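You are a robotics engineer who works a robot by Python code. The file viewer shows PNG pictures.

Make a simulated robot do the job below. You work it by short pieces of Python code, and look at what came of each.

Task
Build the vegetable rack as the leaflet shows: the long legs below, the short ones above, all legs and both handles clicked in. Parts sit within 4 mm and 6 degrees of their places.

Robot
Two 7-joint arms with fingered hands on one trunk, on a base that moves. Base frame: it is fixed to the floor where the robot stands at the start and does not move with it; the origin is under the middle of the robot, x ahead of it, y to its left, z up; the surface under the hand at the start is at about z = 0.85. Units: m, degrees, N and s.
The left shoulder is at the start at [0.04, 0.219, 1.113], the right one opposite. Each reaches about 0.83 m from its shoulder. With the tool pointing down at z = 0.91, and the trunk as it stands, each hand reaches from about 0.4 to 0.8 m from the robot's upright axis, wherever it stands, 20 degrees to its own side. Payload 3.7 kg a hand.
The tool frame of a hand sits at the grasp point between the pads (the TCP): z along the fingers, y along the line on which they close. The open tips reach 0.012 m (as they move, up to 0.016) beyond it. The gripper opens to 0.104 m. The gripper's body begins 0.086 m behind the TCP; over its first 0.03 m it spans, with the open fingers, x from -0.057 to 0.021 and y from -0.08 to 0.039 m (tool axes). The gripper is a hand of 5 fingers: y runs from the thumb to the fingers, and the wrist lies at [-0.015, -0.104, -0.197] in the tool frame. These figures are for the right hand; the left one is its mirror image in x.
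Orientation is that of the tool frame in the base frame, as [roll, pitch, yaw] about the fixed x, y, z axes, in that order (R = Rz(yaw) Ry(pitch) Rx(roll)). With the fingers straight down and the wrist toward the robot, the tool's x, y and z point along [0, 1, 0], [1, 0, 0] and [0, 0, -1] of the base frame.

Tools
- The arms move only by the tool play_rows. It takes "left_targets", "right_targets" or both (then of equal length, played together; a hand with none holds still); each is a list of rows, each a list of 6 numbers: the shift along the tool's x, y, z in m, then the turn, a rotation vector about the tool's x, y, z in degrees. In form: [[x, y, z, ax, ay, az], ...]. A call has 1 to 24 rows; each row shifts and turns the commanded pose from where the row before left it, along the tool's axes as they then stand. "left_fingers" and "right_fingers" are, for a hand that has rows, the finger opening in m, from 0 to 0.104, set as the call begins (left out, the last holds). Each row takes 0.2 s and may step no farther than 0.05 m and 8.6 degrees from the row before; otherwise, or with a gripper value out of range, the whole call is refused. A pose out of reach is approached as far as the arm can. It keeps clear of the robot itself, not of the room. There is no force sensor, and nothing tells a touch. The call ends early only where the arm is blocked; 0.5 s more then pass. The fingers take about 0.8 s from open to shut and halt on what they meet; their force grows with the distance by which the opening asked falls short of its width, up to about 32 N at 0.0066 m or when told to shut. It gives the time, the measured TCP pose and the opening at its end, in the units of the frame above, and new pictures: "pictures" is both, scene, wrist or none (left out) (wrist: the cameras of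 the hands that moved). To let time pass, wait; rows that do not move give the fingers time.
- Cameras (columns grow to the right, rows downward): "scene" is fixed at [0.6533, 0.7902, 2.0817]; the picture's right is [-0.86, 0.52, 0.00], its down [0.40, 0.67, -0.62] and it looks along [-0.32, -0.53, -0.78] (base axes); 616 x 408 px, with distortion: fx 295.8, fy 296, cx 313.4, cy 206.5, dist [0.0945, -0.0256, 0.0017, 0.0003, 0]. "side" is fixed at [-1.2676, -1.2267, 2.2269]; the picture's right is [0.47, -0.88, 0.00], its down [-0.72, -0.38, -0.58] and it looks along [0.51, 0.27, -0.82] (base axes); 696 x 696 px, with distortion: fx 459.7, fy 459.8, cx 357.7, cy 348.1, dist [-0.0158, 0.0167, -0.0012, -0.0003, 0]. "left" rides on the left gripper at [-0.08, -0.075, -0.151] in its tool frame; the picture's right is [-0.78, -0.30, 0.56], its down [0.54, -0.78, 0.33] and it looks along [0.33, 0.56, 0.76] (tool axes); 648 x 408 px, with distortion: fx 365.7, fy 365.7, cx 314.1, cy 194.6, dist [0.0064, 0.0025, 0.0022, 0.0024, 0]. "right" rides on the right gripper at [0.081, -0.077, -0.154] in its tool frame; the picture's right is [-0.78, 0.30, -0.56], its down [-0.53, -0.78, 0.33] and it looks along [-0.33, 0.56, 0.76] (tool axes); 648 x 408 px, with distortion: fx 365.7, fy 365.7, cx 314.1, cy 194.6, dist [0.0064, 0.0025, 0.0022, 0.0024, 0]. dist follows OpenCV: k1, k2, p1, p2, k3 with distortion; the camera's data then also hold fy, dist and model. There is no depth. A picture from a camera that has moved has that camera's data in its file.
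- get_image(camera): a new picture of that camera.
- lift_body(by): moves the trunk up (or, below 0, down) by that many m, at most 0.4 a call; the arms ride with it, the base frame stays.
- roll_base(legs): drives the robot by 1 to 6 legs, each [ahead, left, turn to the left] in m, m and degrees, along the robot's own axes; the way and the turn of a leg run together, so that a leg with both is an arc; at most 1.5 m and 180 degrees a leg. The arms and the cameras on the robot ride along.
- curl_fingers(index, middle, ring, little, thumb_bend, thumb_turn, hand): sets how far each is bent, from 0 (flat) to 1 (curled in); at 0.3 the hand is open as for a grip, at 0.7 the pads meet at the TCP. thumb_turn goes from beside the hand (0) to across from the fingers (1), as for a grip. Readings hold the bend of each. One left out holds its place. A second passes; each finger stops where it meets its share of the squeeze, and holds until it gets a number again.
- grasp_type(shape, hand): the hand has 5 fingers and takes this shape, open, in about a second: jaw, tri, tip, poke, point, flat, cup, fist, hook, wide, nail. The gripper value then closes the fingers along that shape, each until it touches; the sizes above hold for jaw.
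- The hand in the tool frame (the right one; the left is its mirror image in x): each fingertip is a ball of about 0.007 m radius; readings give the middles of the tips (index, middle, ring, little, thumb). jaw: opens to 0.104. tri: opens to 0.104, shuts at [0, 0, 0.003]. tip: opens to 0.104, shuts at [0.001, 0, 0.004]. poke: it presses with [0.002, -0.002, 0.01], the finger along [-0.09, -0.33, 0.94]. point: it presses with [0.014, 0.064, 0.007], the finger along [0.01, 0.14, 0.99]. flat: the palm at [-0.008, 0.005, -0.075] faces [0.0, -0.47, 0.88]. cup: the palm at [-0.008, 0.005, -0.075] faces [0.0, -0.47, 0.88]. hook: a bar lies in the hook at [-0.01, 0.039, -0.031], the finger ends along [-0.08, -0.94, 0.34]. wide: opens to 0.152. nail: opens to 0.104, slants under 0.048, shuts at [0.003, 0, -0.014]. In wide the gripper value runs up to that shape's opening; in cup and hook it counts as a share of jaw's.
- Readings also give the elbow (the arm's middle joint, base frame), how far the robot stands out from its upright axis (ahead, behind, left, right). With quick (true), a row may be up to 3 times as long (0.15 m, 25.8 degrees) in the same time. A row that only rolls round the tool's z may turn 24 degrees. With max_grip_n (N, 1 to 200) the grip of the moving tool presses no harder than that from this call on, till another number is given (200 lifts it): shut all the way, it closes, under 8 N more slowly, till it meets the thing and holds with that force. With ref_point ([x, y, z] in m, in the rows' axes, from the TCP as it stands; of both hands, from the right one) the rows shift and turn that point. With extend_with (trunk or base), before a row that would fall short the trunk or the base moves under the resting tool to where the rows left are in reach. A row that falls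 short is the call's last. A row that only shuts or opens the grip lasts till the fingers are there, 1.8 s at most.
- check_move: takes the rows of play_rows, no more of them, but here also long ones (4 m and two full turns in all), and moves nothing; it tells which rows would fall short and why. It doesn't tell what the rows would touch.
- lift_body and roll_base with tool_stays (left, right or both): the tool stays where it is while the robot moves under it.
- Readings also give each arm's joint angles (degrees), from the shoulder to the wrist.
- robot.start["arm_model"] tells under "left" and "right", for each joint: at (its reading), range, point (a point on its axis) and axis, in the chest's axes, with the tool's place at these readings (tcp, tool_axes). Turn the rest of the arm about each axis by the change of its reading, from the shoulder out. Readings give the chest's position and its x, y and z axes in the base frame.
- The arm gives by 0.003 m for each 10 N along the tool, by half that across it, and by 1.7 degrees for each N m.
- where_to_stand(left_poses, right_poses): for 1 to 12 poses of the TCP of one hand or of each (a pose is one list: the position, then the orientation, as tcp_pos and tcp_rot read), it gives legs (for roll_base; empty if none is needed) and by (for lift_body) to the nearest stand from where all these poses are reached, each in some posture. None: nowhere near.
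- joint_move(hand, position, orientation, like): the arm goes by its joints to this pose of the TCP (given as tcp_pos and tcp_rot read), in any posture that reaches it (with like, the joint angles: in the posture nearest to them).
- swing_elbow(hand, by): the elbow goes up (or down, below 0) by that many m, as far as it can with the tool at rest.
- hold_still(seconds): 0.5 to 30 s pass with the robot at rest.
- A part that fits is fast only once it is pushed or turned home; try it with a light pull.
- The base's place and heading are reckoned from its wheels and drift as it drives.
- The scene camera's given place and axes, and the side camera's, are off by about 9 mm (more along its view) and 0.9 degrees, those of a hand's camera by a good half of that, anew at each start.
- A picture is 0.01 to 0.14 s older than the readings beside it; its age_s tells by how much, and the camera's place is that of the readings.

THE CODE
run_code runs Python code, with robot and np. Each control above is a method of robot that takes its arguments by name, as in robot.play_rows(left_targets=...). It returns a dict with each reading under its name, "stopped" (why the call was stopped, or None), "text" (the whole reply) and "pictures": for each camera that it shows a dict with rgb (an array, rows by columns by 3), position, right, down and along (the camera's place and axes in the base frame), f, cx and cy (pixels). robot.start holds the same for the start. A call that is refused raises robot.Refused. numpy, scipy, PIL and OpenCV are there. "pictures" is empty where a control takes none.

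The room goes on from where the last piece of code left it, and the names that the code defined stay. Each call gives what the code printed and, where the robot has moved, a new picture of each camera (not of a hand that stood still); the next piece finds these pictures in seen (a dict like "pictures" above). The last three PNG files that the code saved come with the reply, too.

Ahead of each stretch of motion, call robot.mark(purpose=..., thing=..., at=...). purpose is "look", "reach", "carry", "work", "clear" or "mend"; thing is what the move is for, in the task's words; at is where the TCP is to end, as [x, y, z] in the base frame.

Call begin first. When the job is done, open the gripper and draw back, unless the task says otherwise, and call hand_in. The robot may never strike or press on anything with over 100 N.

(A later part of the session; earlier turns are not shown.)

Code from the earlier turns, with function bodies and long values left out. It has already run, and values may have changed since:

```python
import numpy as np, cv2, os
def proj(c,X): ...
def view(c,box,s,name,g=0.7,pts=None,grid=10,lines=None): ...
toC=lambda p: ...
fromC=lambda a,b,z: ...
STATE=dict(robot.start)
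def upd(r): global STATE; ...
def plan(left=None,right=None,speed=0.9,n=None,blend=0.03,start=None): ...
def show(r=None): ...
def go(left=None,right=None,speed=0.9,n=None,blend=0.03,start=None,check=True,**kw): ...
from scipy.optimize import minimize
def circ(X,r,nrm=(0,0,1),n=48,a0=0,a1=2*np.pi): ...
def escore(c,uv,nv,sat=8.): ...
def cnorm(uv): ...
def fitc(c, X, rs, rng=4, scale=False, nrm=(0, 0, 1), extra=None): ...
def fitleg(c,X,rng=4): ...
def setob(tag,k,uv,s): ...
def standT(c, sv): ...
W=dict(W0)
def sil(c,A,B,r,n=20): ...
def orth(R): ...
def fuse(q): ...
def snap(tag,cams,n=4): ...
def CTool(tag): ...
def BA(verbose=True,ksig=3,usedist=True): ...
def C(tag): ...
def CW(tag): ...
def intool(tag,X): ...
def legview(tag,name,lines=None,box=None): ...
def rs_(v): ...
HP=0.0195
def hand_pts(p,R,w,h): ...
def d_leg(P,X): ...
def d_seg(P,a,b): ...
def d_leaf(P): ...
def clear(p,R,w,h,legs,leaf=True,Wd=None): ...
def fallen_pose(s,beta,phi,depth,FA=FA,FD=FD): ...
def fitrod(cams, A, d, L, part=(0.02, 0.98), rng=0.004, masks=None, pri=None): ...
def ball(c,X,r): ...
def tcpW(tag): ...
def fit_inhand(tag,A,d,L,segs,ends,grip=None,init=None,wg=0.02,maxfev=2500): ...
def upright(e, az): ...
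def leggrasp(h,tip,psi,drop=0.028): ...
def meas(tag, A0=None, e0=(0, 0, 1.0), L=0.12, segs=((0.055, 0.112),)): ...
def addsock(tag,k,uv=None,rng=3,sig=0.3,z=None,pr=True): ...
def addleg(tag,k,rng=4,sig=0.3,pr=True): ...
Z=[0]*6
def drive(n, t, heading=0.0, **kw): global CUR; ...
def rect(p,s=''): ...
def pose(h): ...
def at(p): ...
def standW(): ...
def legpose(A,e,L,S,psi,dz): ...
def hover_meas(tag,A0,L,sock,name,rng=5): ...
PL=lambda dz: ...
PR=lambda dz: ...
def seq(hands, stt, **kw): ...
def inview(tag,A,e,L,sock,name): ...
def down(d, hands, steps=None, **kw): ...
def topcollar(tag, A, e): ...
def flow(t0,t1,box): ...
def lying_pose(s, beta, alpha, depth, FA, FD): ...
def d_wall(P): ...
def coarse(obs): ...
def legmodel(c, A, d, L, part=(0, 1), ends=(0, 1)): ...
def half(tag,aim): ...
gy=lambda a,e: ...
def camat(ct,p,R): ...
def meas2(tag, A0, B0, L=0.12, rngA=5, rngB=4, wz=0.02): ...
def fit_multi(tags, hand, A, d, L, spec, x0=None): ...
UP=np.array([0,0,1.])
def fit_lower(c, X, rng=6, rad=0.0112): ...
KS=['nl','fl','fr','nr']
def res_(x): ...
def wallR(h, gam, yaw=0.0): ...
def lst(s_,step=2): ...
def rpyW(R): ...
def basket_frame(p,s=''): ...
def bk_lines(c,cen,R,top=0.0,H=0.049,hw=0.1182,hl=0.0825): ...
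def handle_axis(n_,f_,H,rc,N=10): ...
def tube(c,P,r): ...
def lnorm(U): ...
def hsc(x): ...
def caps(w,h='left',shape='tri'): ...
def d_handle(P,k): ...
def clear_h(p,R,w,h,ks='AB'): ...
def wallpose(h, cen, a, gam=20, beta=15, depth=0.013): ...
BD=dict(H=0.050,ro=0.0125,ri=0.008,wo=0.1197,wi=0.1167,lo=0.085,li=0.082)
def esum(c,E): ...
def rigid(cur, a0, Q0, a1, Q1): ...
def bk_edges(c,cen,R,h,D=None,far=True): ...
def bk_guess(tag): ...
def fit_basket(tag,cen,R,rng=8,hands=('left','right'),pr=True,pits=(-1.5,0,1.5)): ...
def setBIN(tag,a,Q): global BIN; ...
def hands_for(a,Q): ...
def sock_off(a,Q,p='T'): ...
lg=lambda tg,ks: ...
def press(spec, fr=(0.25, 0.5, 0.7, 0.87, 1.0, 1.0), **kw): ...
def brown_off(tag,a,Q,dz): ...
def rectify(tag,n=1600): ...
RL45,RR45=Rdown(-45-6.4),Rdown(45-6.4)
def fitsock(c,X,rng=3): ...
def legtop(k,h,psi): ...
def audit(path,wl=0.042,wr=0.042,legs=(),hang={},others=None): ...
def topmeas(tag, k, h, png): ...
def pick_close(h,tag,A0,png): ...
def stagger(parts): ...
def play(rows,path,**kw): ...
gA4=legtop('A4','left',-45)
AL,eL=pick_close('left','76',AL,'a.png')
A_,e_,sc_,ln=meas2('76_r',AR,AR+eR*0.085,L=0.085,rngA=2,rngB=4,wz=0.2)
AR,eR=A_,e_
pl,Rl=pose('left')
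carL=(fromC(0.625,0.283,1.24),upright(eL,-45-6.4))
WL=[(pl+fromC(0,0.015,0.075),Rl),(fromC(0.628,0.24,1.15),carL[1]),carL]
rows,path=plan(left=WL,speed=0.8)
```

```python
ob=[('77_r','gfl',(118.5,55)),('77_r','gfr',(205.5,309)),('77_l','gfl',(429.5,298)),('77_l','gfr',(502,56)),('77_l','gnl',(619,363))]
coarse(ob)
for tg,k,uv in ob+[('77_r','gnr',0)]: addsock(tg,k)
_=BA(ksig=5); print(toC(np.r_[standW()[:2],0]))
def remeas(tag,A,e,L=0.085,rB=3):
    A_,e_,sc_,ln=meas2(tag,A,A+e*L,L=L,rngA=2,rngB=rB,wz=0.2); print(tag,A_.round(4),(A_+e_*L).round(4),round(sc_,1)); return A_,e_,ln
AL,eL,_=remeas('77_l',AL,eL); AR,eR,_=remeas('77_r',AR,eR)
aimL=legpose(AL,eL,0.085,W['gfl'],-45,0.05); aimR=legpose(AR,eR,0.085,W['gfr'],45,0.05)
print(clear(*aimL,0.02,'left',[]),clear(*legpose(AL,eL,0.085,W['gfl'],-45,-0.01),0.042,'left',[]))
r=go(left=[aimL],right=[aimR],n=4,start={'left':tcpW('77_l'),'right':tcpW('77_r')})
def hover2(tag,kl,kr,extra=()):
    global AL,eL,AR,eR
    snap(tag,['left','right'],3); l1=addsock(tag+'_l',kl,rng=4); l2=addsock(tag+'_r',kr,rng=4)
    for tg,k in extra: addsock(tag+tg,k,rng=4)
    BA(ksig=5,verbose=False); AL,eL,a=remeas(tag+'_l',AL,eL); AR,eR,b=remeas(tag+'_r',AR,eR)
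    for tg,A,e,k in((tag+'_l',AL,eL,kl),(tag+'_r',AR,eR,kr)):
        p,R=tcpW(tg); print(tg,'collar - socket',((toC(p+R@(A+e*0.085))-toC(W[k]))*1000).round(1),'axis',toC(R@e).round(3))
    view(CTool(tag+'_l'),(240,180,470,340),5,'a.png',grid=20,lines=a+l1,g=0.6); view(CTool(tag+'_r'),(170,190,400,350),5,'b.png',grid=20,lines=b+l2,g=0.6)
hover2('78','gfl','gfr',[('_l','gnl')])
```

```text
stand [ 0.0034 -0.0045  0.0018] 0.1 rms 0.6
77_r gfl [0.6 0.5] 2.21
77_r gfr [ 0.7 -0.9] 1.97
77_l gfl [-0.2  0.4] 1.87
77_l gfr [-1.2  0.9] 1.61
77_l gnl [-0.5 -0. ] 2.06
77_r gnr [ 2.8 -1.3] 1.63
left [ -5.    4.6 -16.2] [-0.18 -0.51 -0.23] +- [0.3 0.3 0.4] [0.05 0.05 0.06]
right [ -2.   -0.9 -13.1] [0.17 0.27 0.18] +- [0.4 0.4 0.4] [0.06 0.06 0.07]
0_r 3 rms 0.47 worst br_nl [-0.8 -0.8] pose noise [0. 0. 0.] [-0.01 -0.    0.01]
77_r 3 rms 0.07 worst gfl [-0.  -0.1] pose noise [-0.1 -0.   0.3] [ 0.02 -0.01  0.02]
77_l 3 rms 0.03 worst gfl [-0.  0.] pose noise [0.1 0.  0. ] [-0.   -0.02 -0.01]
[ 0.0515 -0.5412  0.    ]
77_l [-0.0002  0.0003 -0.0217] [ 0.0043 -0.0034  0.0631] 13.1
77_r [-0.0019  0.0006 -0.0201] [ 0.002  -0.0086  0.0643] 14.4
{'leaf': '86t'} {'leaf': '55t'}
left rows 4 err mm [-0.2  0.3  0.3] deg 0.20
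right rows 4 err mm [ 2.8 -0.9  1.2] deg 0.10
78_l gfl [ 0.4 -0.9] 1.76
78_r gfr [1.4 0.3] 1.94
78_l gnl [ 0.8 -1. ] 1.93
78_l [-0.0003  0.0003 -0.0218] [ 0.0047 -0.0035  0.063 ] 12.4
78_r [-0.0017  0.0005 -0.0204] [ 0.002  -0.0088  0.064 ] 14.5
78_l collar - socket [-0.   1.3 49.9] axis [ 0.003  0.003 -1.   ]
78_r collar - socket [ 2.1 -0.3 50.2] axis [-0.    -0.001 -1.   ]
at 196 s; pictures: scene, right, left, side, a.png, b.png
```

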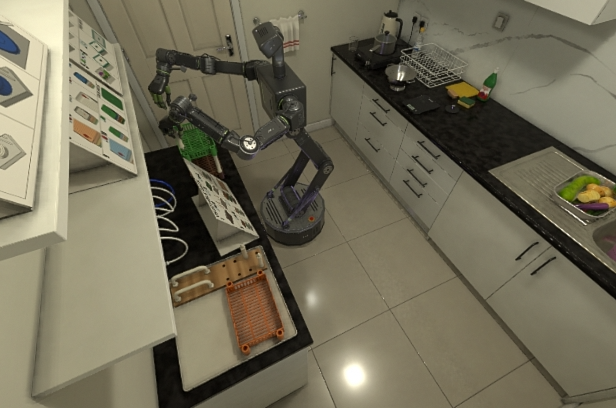

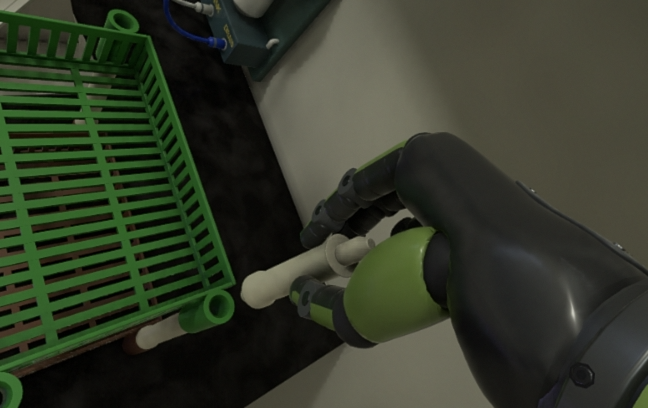

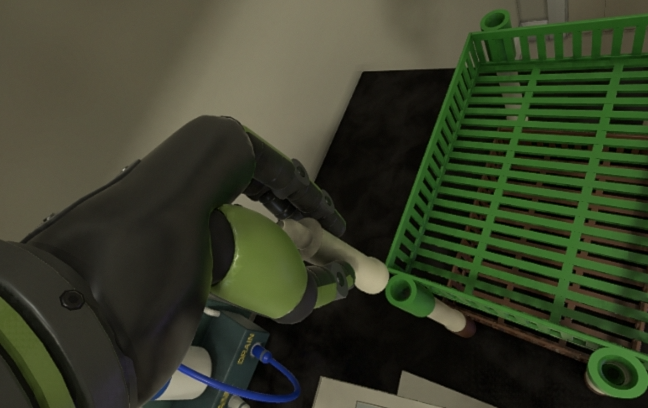

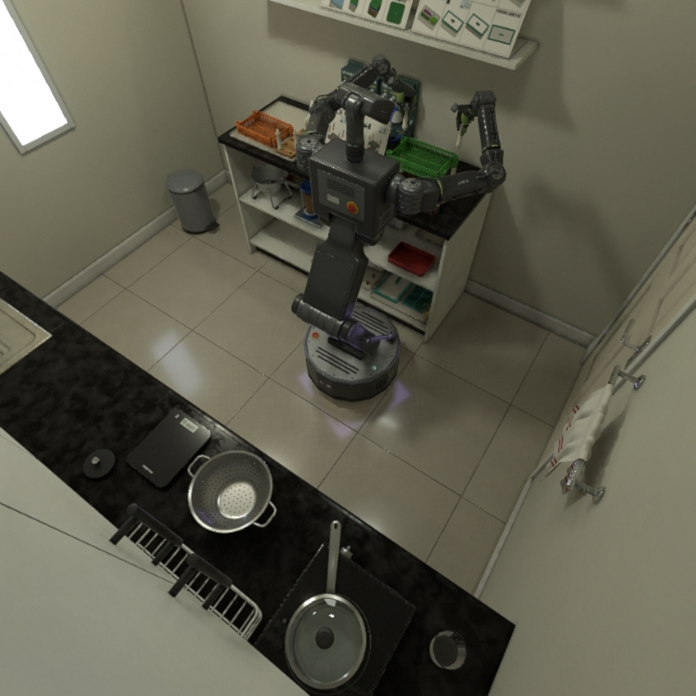

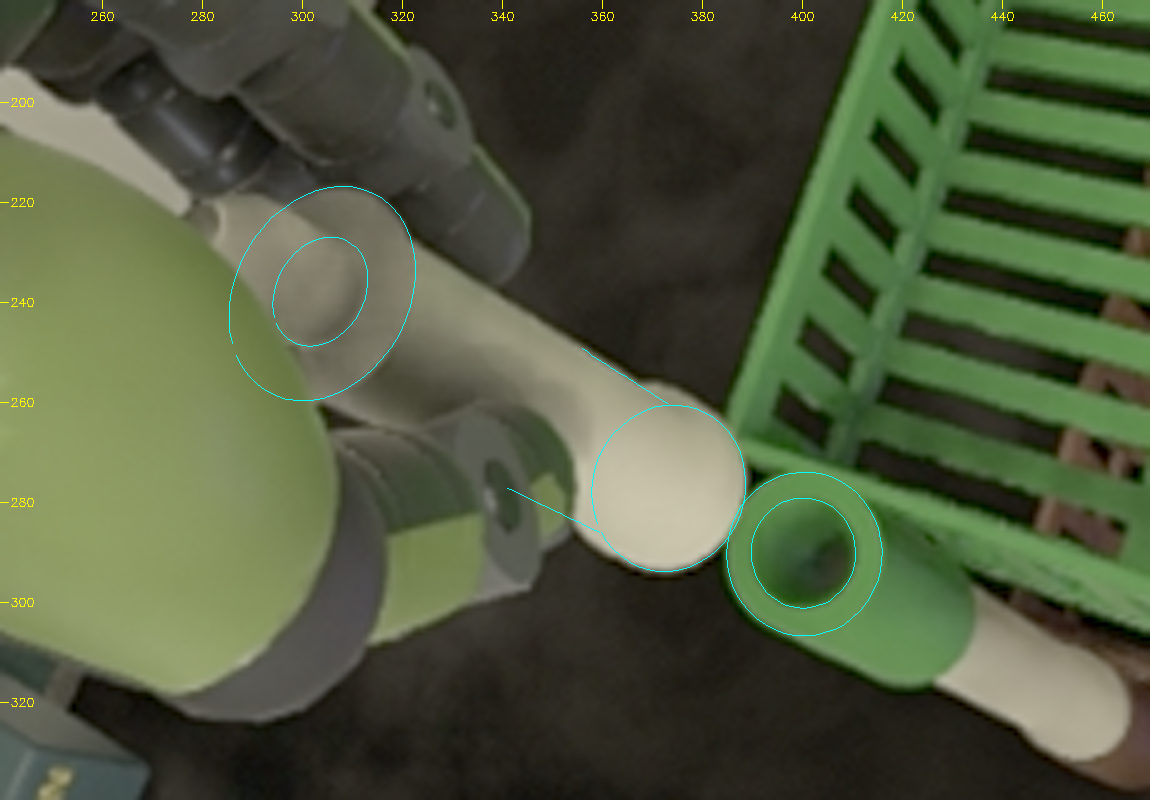

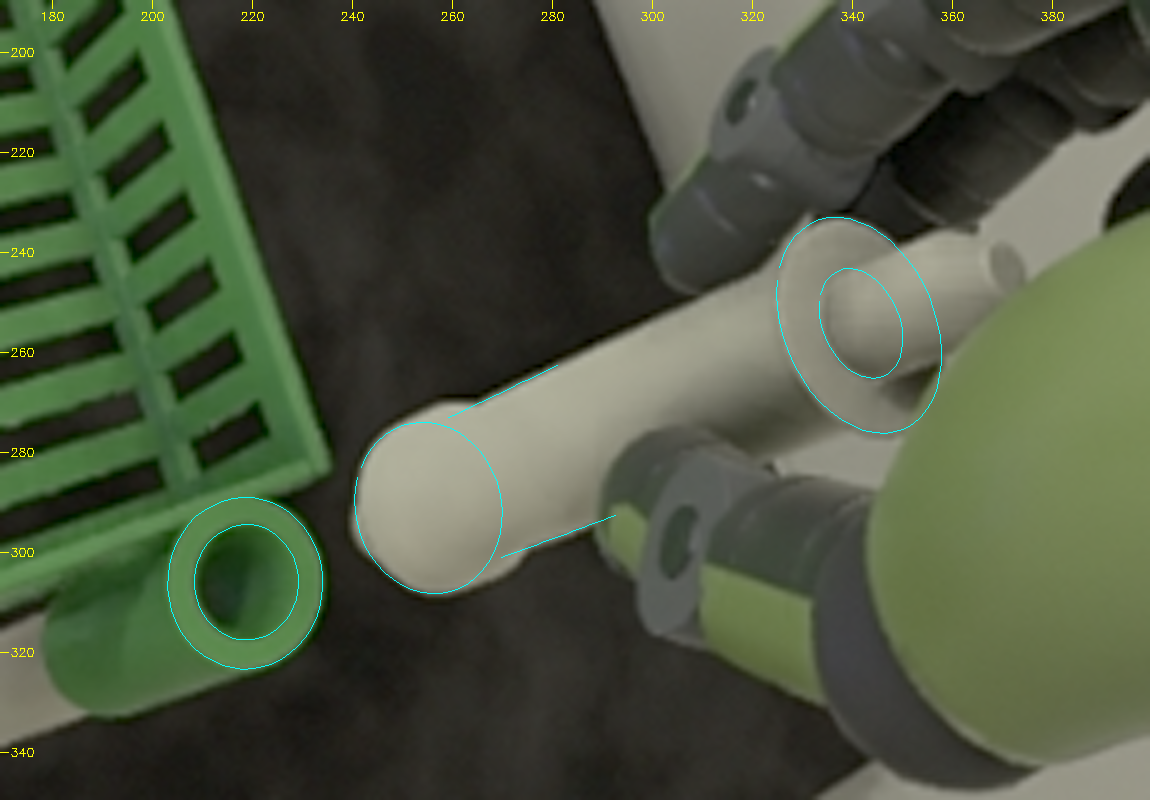

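```python
stt={'left':half('78_l',aimL),'right':half('78_r',aimR)}; dzs=(0.042,0.029,0.019,0.013,0.008,0.004,0.001)
PL_=[legpose(AL,eL,0.085,W['gfl'],-45,dz) for dz in dzs]; PR_=[legpose(AR,eR,0.085,W['gfr'],45,dz) for dz in dzs]
r=seq({'left':PL_,'right':PR_},stt)
def seat2(tag,kl,kr,rA=3,rB=4,dz=(0,0),wz=0.1):
    snap(tag,['left','right'],3); out=[]
    for tg,A,e,k,png,d in((tag+'_l',AL,eL,kl,'a.png',dz[0]),(tag+'_r',AR,eR,kr,'b.png',dz[1])):
        A_,e_,sc_,ln=meas2(tg,A-e*d,A+e*(0.085-d),L=0.085,rngA=rA,rngB=rB,wz=wz); p,R=tcpW(tg); c=CW(tg)
        # the socket, by its lower end and sides
        def f(o):
            S_=W[k]+np.r_[o,0]*0.001; U=proj(c,circ(S_-UP*BD['H'],0.0125,UP)); dd=U.mean(0)-proj(c,S_)[0]; dd/=np.linalg.norm(dd); V=U-U.mean(0); m=V@dd>0.1*np.linalg.norm(V,axis=1)
            l_=max(sil(c,S_-UP*0.003,S_-UP*0.046,0.0125),key=lambda l:l[:,1].mean()); return -(2*escore(c,U[m],cnorm(U)[m]).mean()+escore(c,l_,lnorm(l_)).mean()),[U[m],l_,proj(c,circ(S_,0.0125,UP))]
        g=np.arange(-4,4.1,0.5); b=min((f(np.array([i,j]))[0],i,j) for i in g for j in g); o=minimize(lambda o:f(o)[0],np.array(b[1:]),method='Nelder-Mead',options=dict(initial_simplex=np.array(b[1:])+np.array([[0,0],[.3,0],[0,.3]]))).x
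        print(tg,'in hand',A_.round(4),(A_+e_*0.085).round(4),'%.1f'%sc_,'| socket moved',toC(np.r_[o,0])[:2].round(1),'collar - socket',((toC(p+R@(A_+e_*0.085))-toC(W[k]+np.r_[o,0]*0.001))*1000).round(1),'lean deg',np.degrees(toC(R@e_)[:2]).round(1))
        view(c,(260,190,450,330) if tg[-1]=='l' else (190,200,380,340),6,png,grid=20,lines=ln+f(o)[1],g=0.6); out+=[A_,e_]
    return out
o_=seat2('79','gfl','gfr')
```

```text
left short of the aim, mm [-0.8  0.5  0.1] deg 0.28 [[-0.0064, 0.012, 0.005], [0.0102, 0.0128, 0.0041]] [0.0004, -0.0152, 0.0032]
right short of the aim, mm [-0.3 -0.  -0.1] deg 0.08 [[0.0065, 0.0139, 0.0042], [-0.0101, 0.0109, 0.0034]] [0.0002, -0.0159, 0.0012]
79_l in hand [-0.      0.0001 -0.0221] [ 0.004  -0.0034  0.0627] 11.7 | socket moved [-0.6 -0.2] collar - socket [-0.1  0.3  2. ] lean deg [-0.2 -0.5]
79_r in hand [-0.0018  0.0005 -0.0208] [ 0.0018 -0.0089  0.0636] 13.9 | socket moved [-0.5 -0.1] collar - socket [-0.   0.5  0.7] lean deg [ 0.1 -0.1]
at 197 s; pictures: scene, right, left, side, a.png, b.png
```

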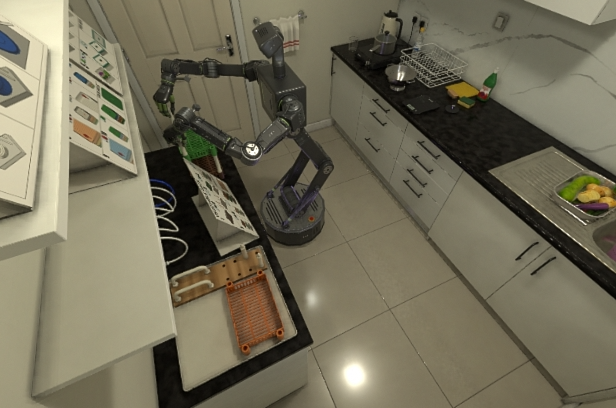

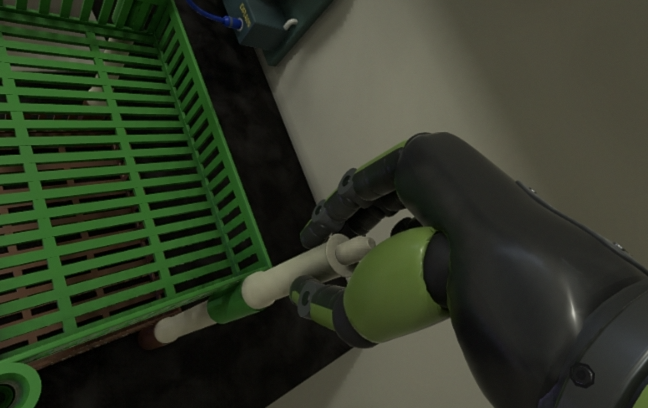

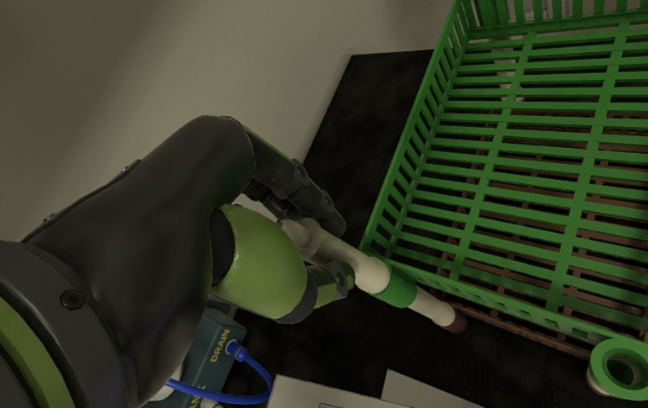

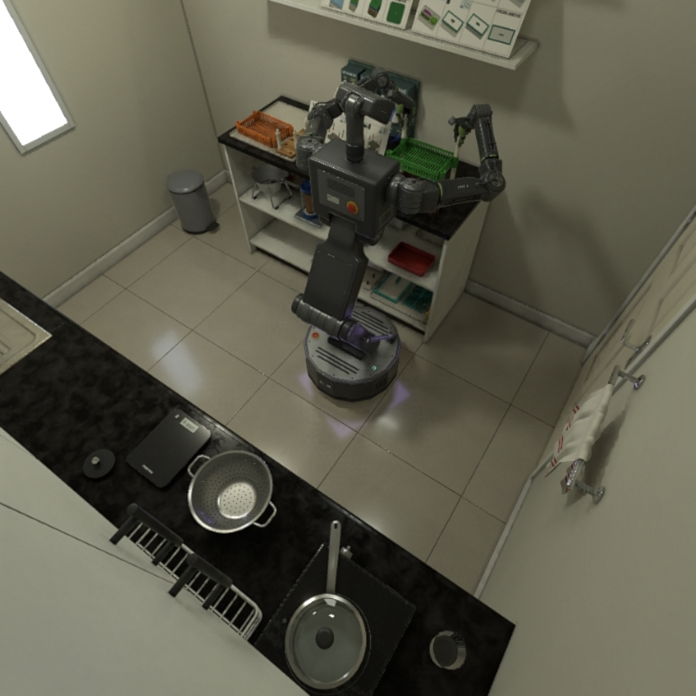

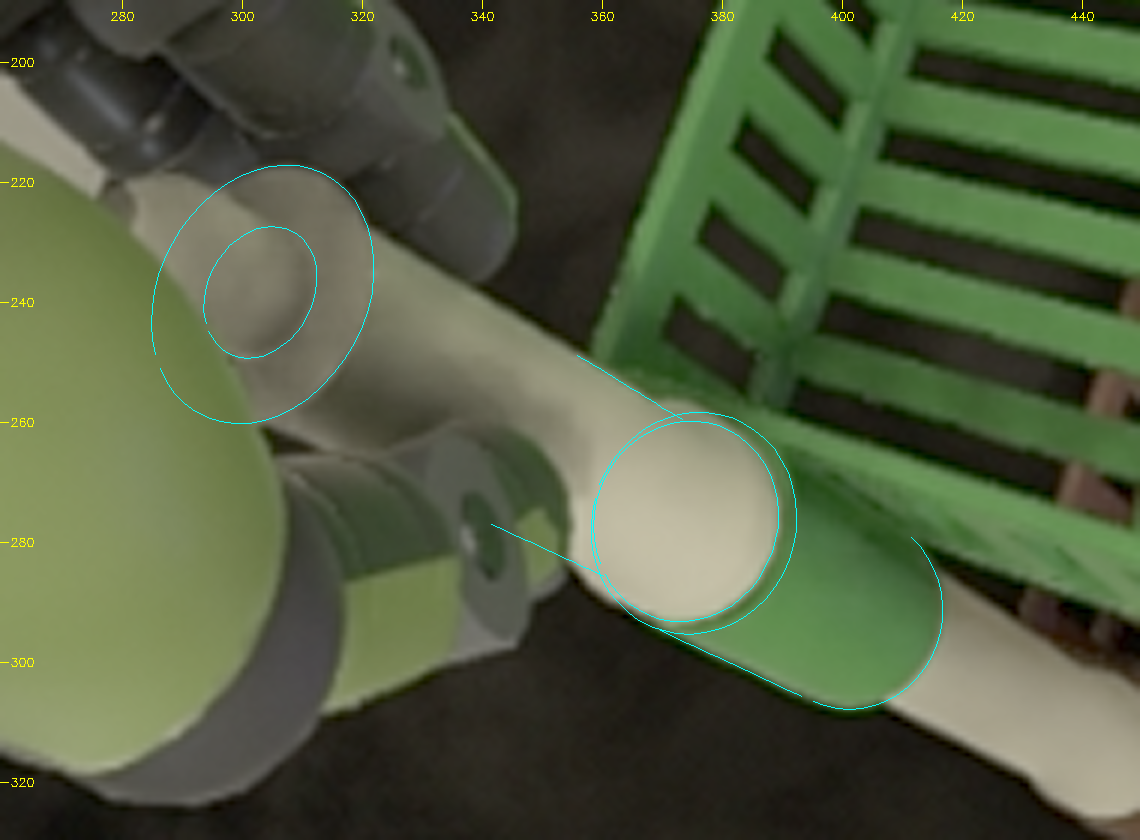

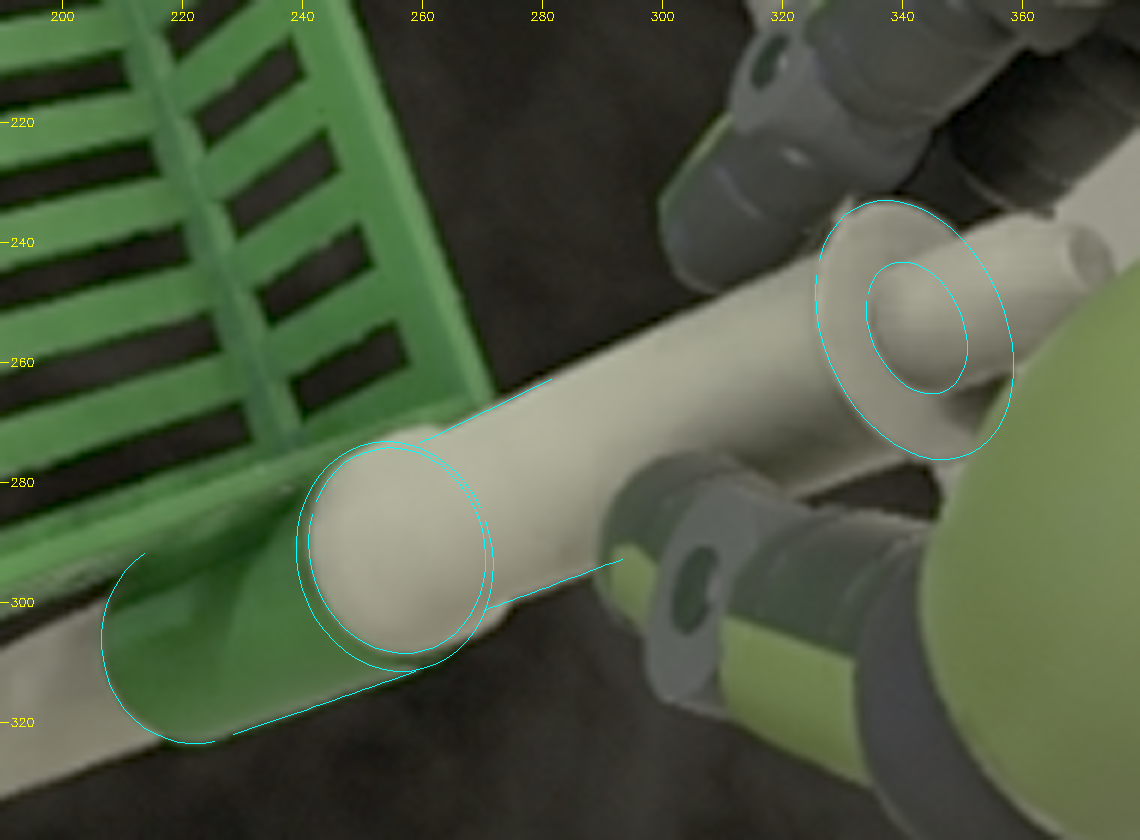

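```python
AL,eL,AR,eR=o_
robot.mark(purpose='work',thing='short legs: push until they click',at=at(pose('left')[0]-[0,0,0.004]))
r=press({'left':(0.002,22),'right':(0.001,22)},fr=(0.25,0.5,0.75,1.0,1.0))
o_=seat2('80','gfl','gfr',dz=(0.003,0.003),wz=0.03)
```

```text
left asked [-0.  -0.2 -8.6] moved [ 1.1  0.  -8.1] [[-0.0064, 0.013, 0.0039], [0.0122, 0.0112, 0.0037]] [-0.0002, -0.0152, 0.0042]
right asked [ 0.4  0.1 -7.6] moved [ 0.5 -0.  -7.2] [[0.0056, 0.0132, 0.0037], [-0.0109, 0.0115, 0.0046]] [0.0002, -0.0159, 0.0012]
80_l in hand [-0.0001  0.0031 -0.0258] [ 0.0045 -0.0017  0.0589] 11.0 | socket moved [ 0.6 -0.7] collar - socket [ 1.1 -0.7 -2.7] lean deg [-0.5  0.4]
80_r in hand [-0.0039  0.0029 -0.025 ] [-0.0017 -0.0073  0.0594] 11.8 | socket moved [ 2.1 -1.3] collar - socket [ 0.8  0.  -1.8] lean deg [ 0.3 -1.2]
at 200 s; pictures: scene, right, left, side, a.png, b.png
```

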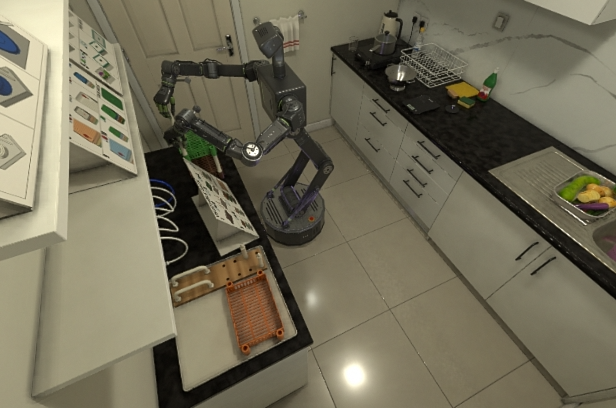

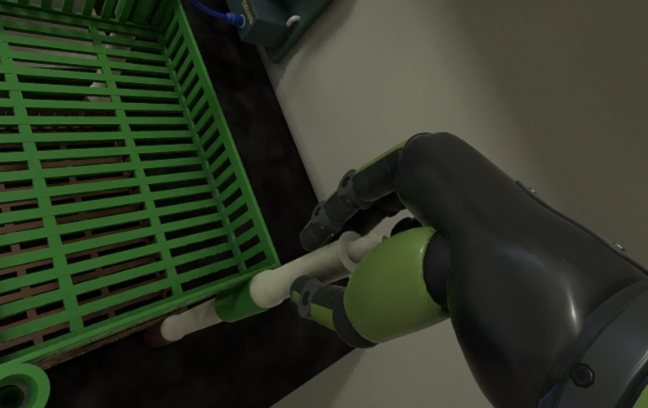

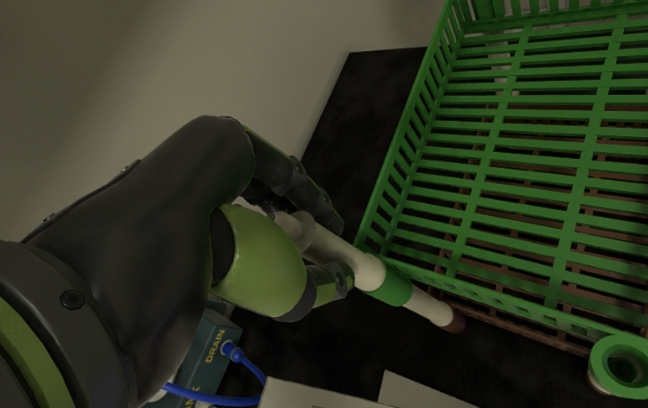

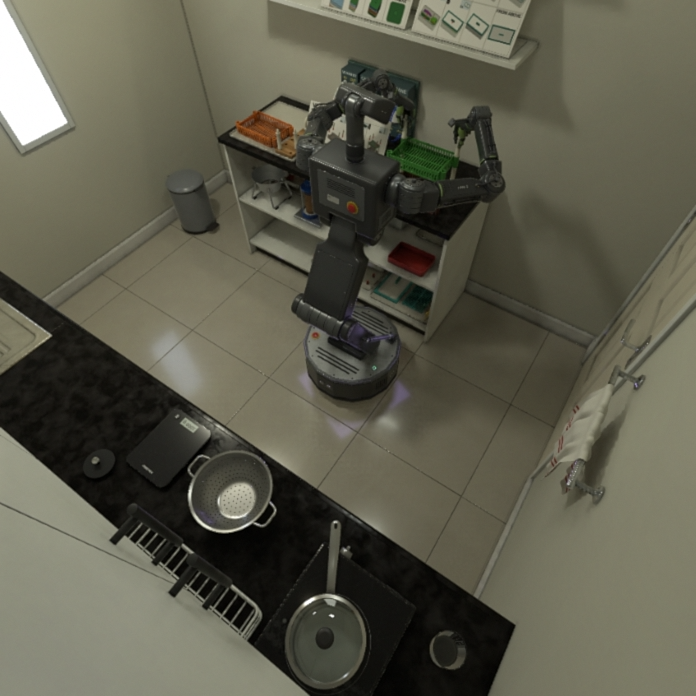

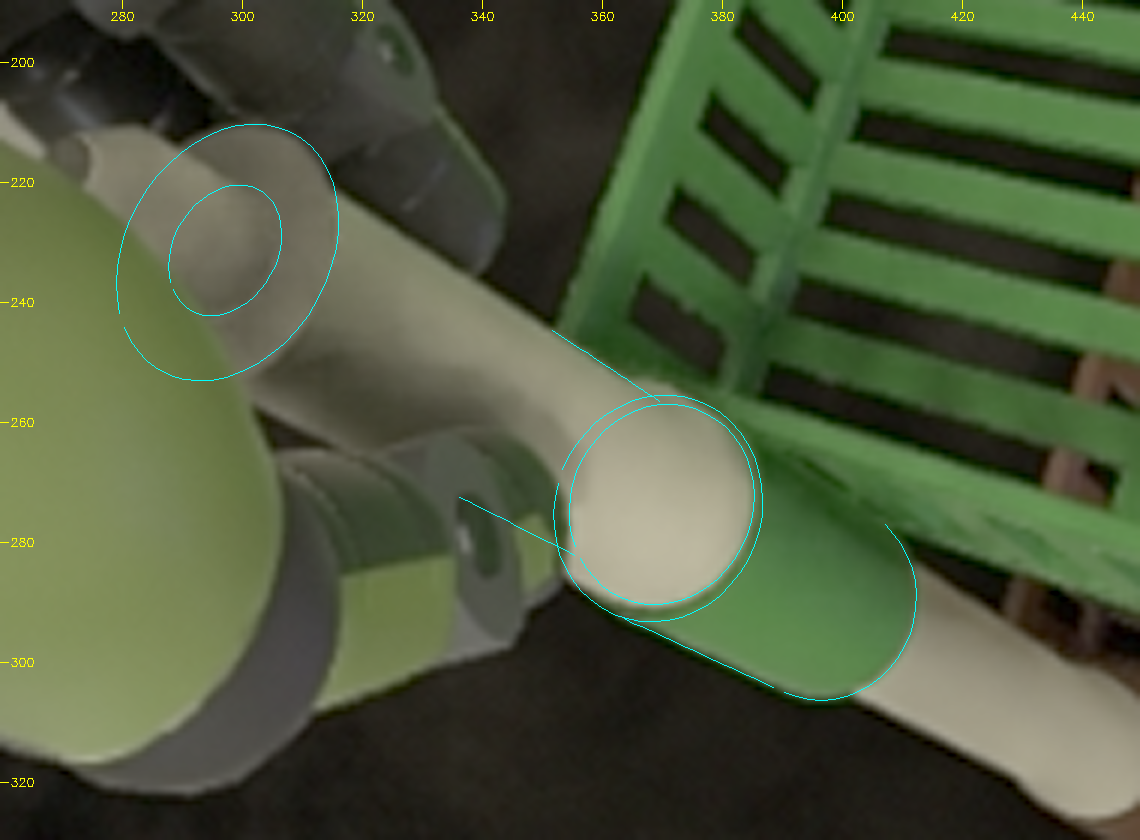

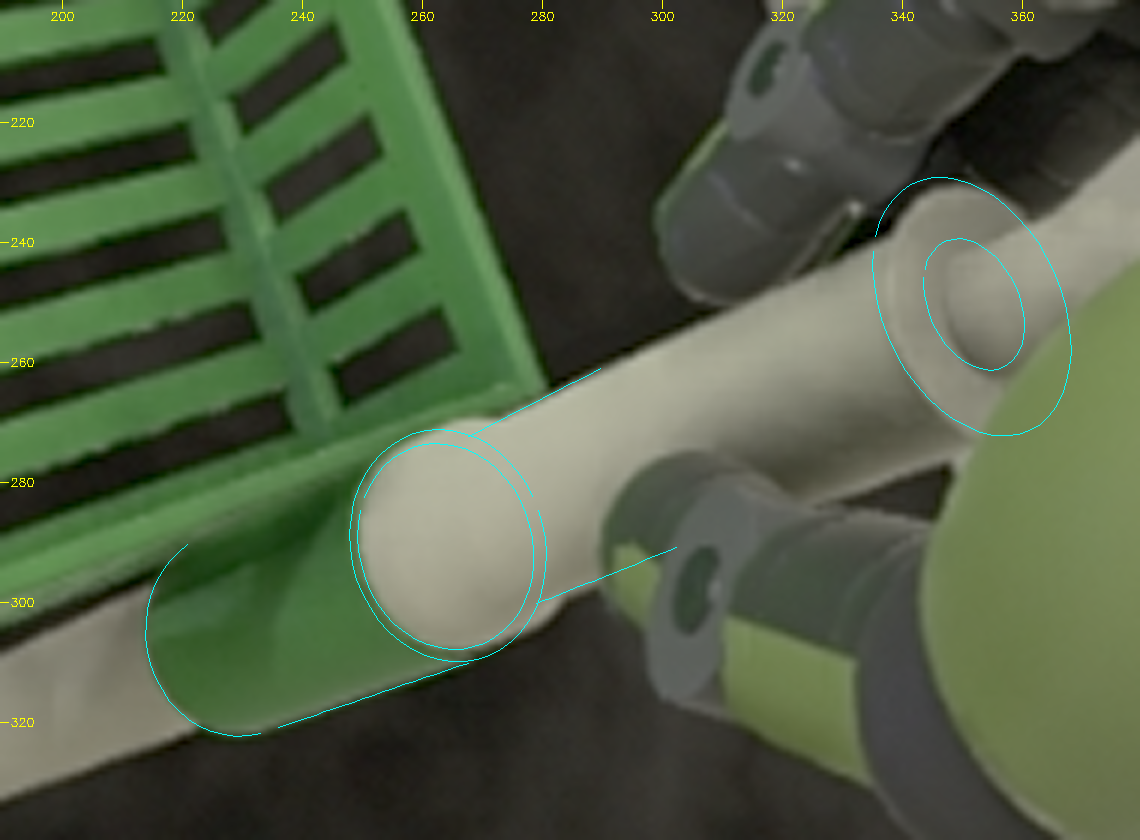

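```python
AL,eL,AR,eR=o_
AL=AL-eL*0.0025; AR=AR-eR*0.002
robot.mark(purpose='work',thing='short legs: light pull to try the click',at=at(pose('left')[0]+[0,0,0.007]))
r=down([-0.003,-0.003,-0.002],['left','right'])
o_=seat2('81','gfl','gfr',wz=0.03)
view(CW('81_l'),(340,240,470,340),9,'a.png',grid=20,g=0.6); view(CW('81_r'),(150,250,290,350),9,'b.png',grid=20,g=0.6)
```

```text
left moved mm [-0.3 -0.7  7.6] z 1.1343 [[-0.0064, 0.013, 0.0039], [0.0122, 0.0112, 0.0037]] [0.0003, -0.0156, 0.0039] 0.0144
right moved mm [-0.5  1.5  7.5] z 1.1362 [[0.0056, 0.0132, 0.0037], [-0.0111, 0.0099, 0.0028]] [-0.0009, -0.0165, 0.003] 0.0157
81_l in hand [-0.0021  0.0001 -0.028 ] [ 0.0056 -0.0013  0.0566] 11.1 | socket moved [ 5.6 -0. ] collar - socket [-2.7 -0.7  6.9] lean deg [2.7 0.4]
81_r in hand [-0.0022 -0.0008 -0.0275] [-0.002  -0.0068  0.0573] 13.0 | socket moved [1.2 0.5] collar - socket [ 2.3 -0.5  8. ] lean deg [ 3.3 -0.2]
at 201 s; pictures: scene, right, left, side, a.png, b.png
```

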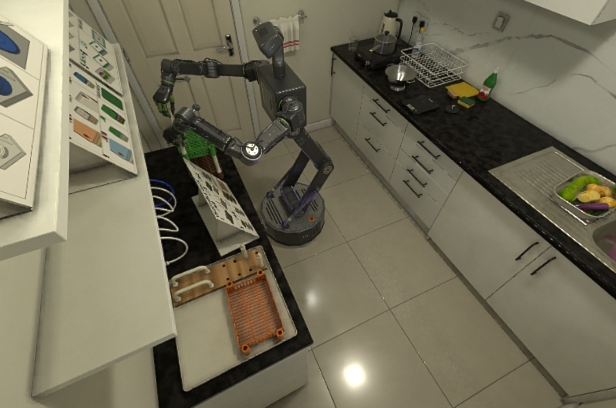

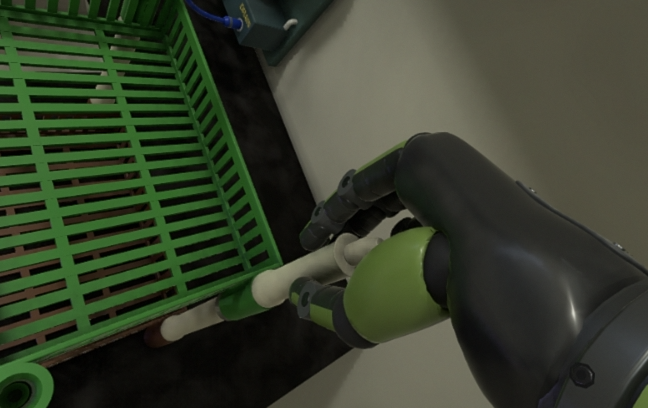

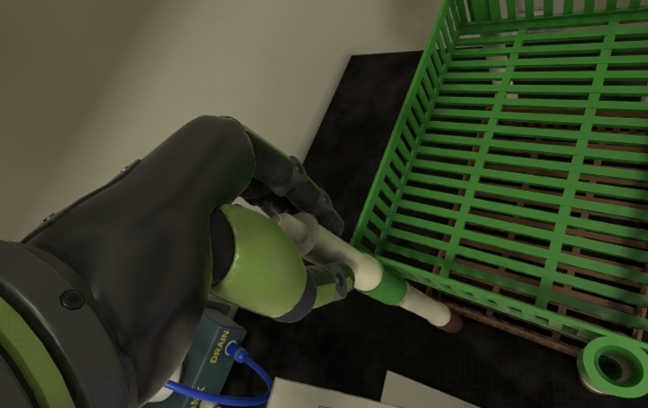

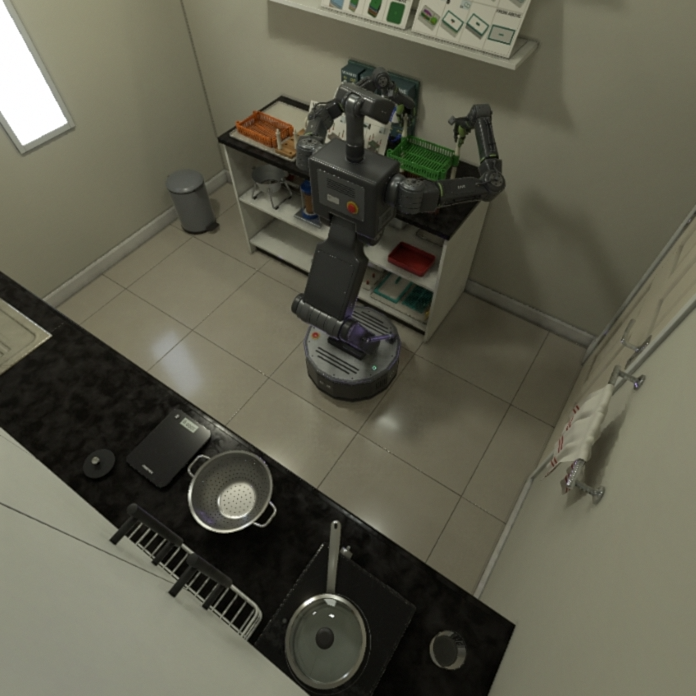

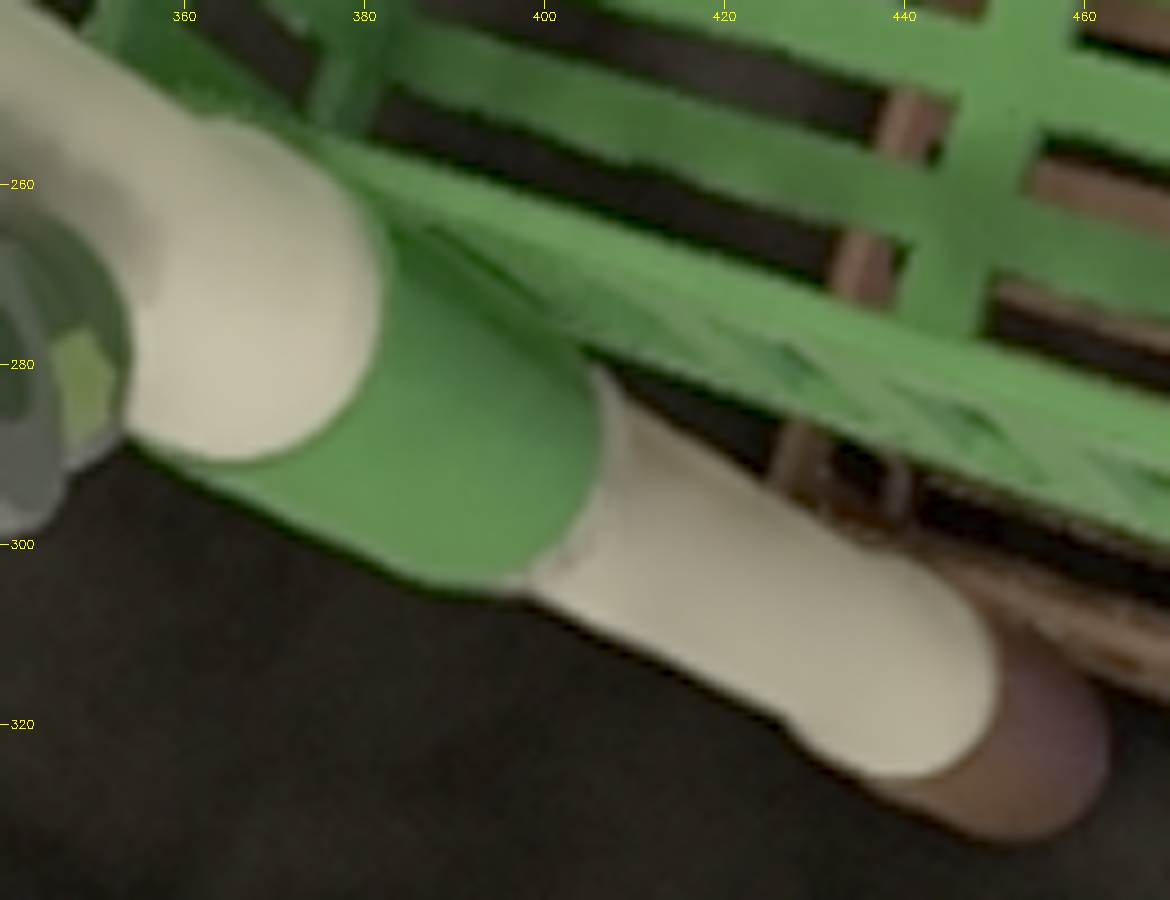

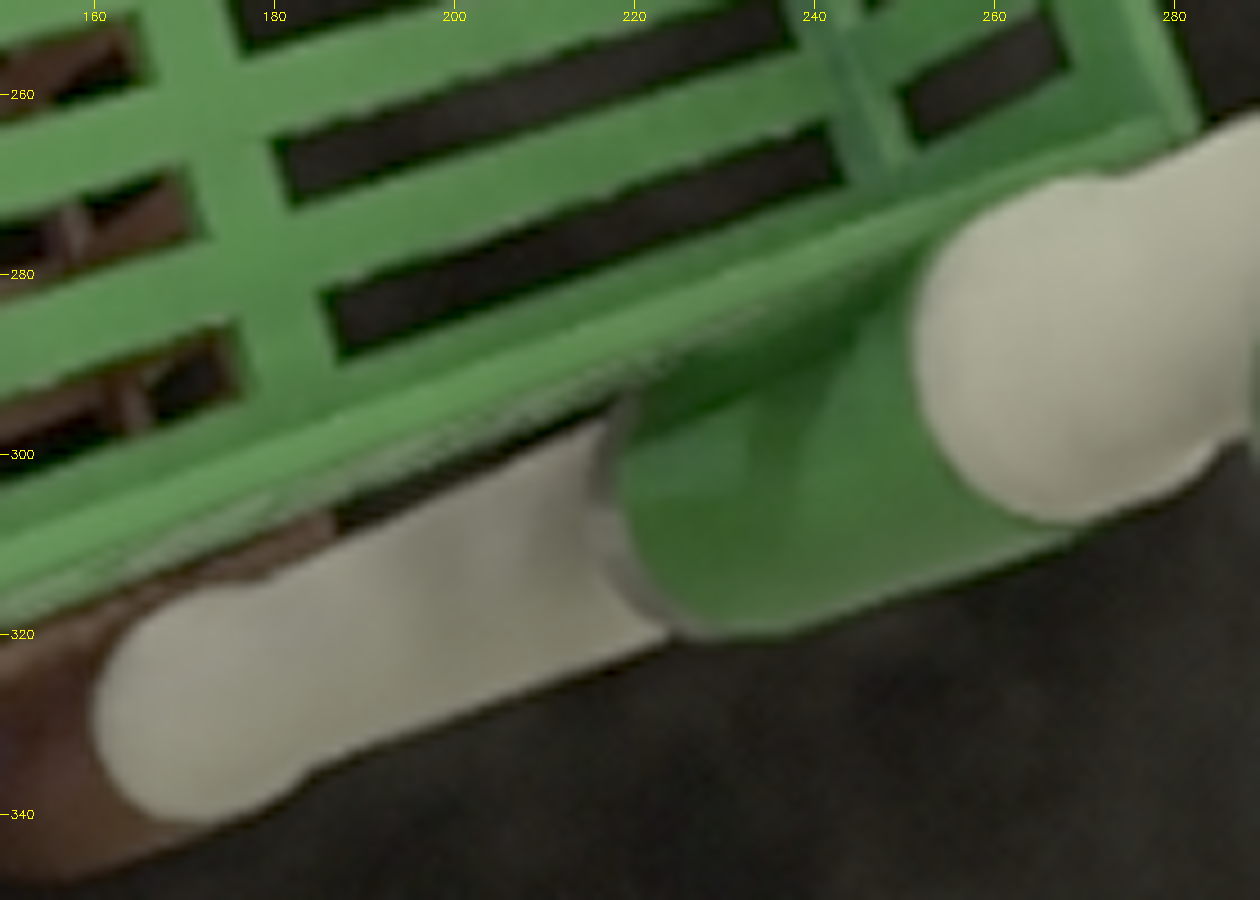

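```python
r=down([0.003,0.004,0.0025],['left','right'])
robot.mark(purpose='clear',thing='short legs',at=at(fromC(0.52,-0.67,1.21)))
pl,Rl=pose('left'); pr,Rr=pose('right'); bt=toC(np.r_[standW()[:2],0])
r=upd(robot.play_rows(left_targets=[Z],right_targets=[Z],left_fingers=0.042,right_fingers=0.042))
WL=[(pl+[0,0,0.075],Rl),(fromC(0.52,bt[1]+0.15,1.215),RL45)]; WR=[(pr+[0,0,0.075],Rr),(fromC(0.52,bt[1]-0.13,1.215),RR45)]
r=go(left=WL,right=WR,speed=0.85,blend=0.02)
snap('82',['left','right'],3)
for k in KS: W['S'+k]=W['g'+k]+[0,0,0.085+HP]
for tg,nm in(('82_r','a.png'),('82_l','b.png')):
    c=CW(tg); view(c,(0,0,648,408),2,nm,grid=50,lines=[proj(c,circ(W['g'+k],0.0125,UP)) for k in KS]+[proj(c,circ(W['S'+k]-[0,0,HP],0.0112,UP)) for k in('fl','fr')],g=0.6)
```

```text
left moved mm [ 0.6  0.5 -8.1] z 1.1262 [[-0.0064, 0.013, 0.0039], [0.0122, 0.0112, 0.0037]] [0.001, -0.0141, 0.0039] 0.0143
right moved mm [ 0.1 -1.5 -7.1] z 1.1291 [[0.0056, 0.0132, 0.0037], [-0.0111, 0.0112, 0.0036]] [-0.0002, -0.0165, 0.0026] 0.0151
left rows 6 err mm [1.6 3.5 1.4] deg 0.46
right rows 6 err mm [ 0.  -2.3 -0.2] deg 0.31
at 204 s; pictures: scene, right, left, side, a.png, b.png
```

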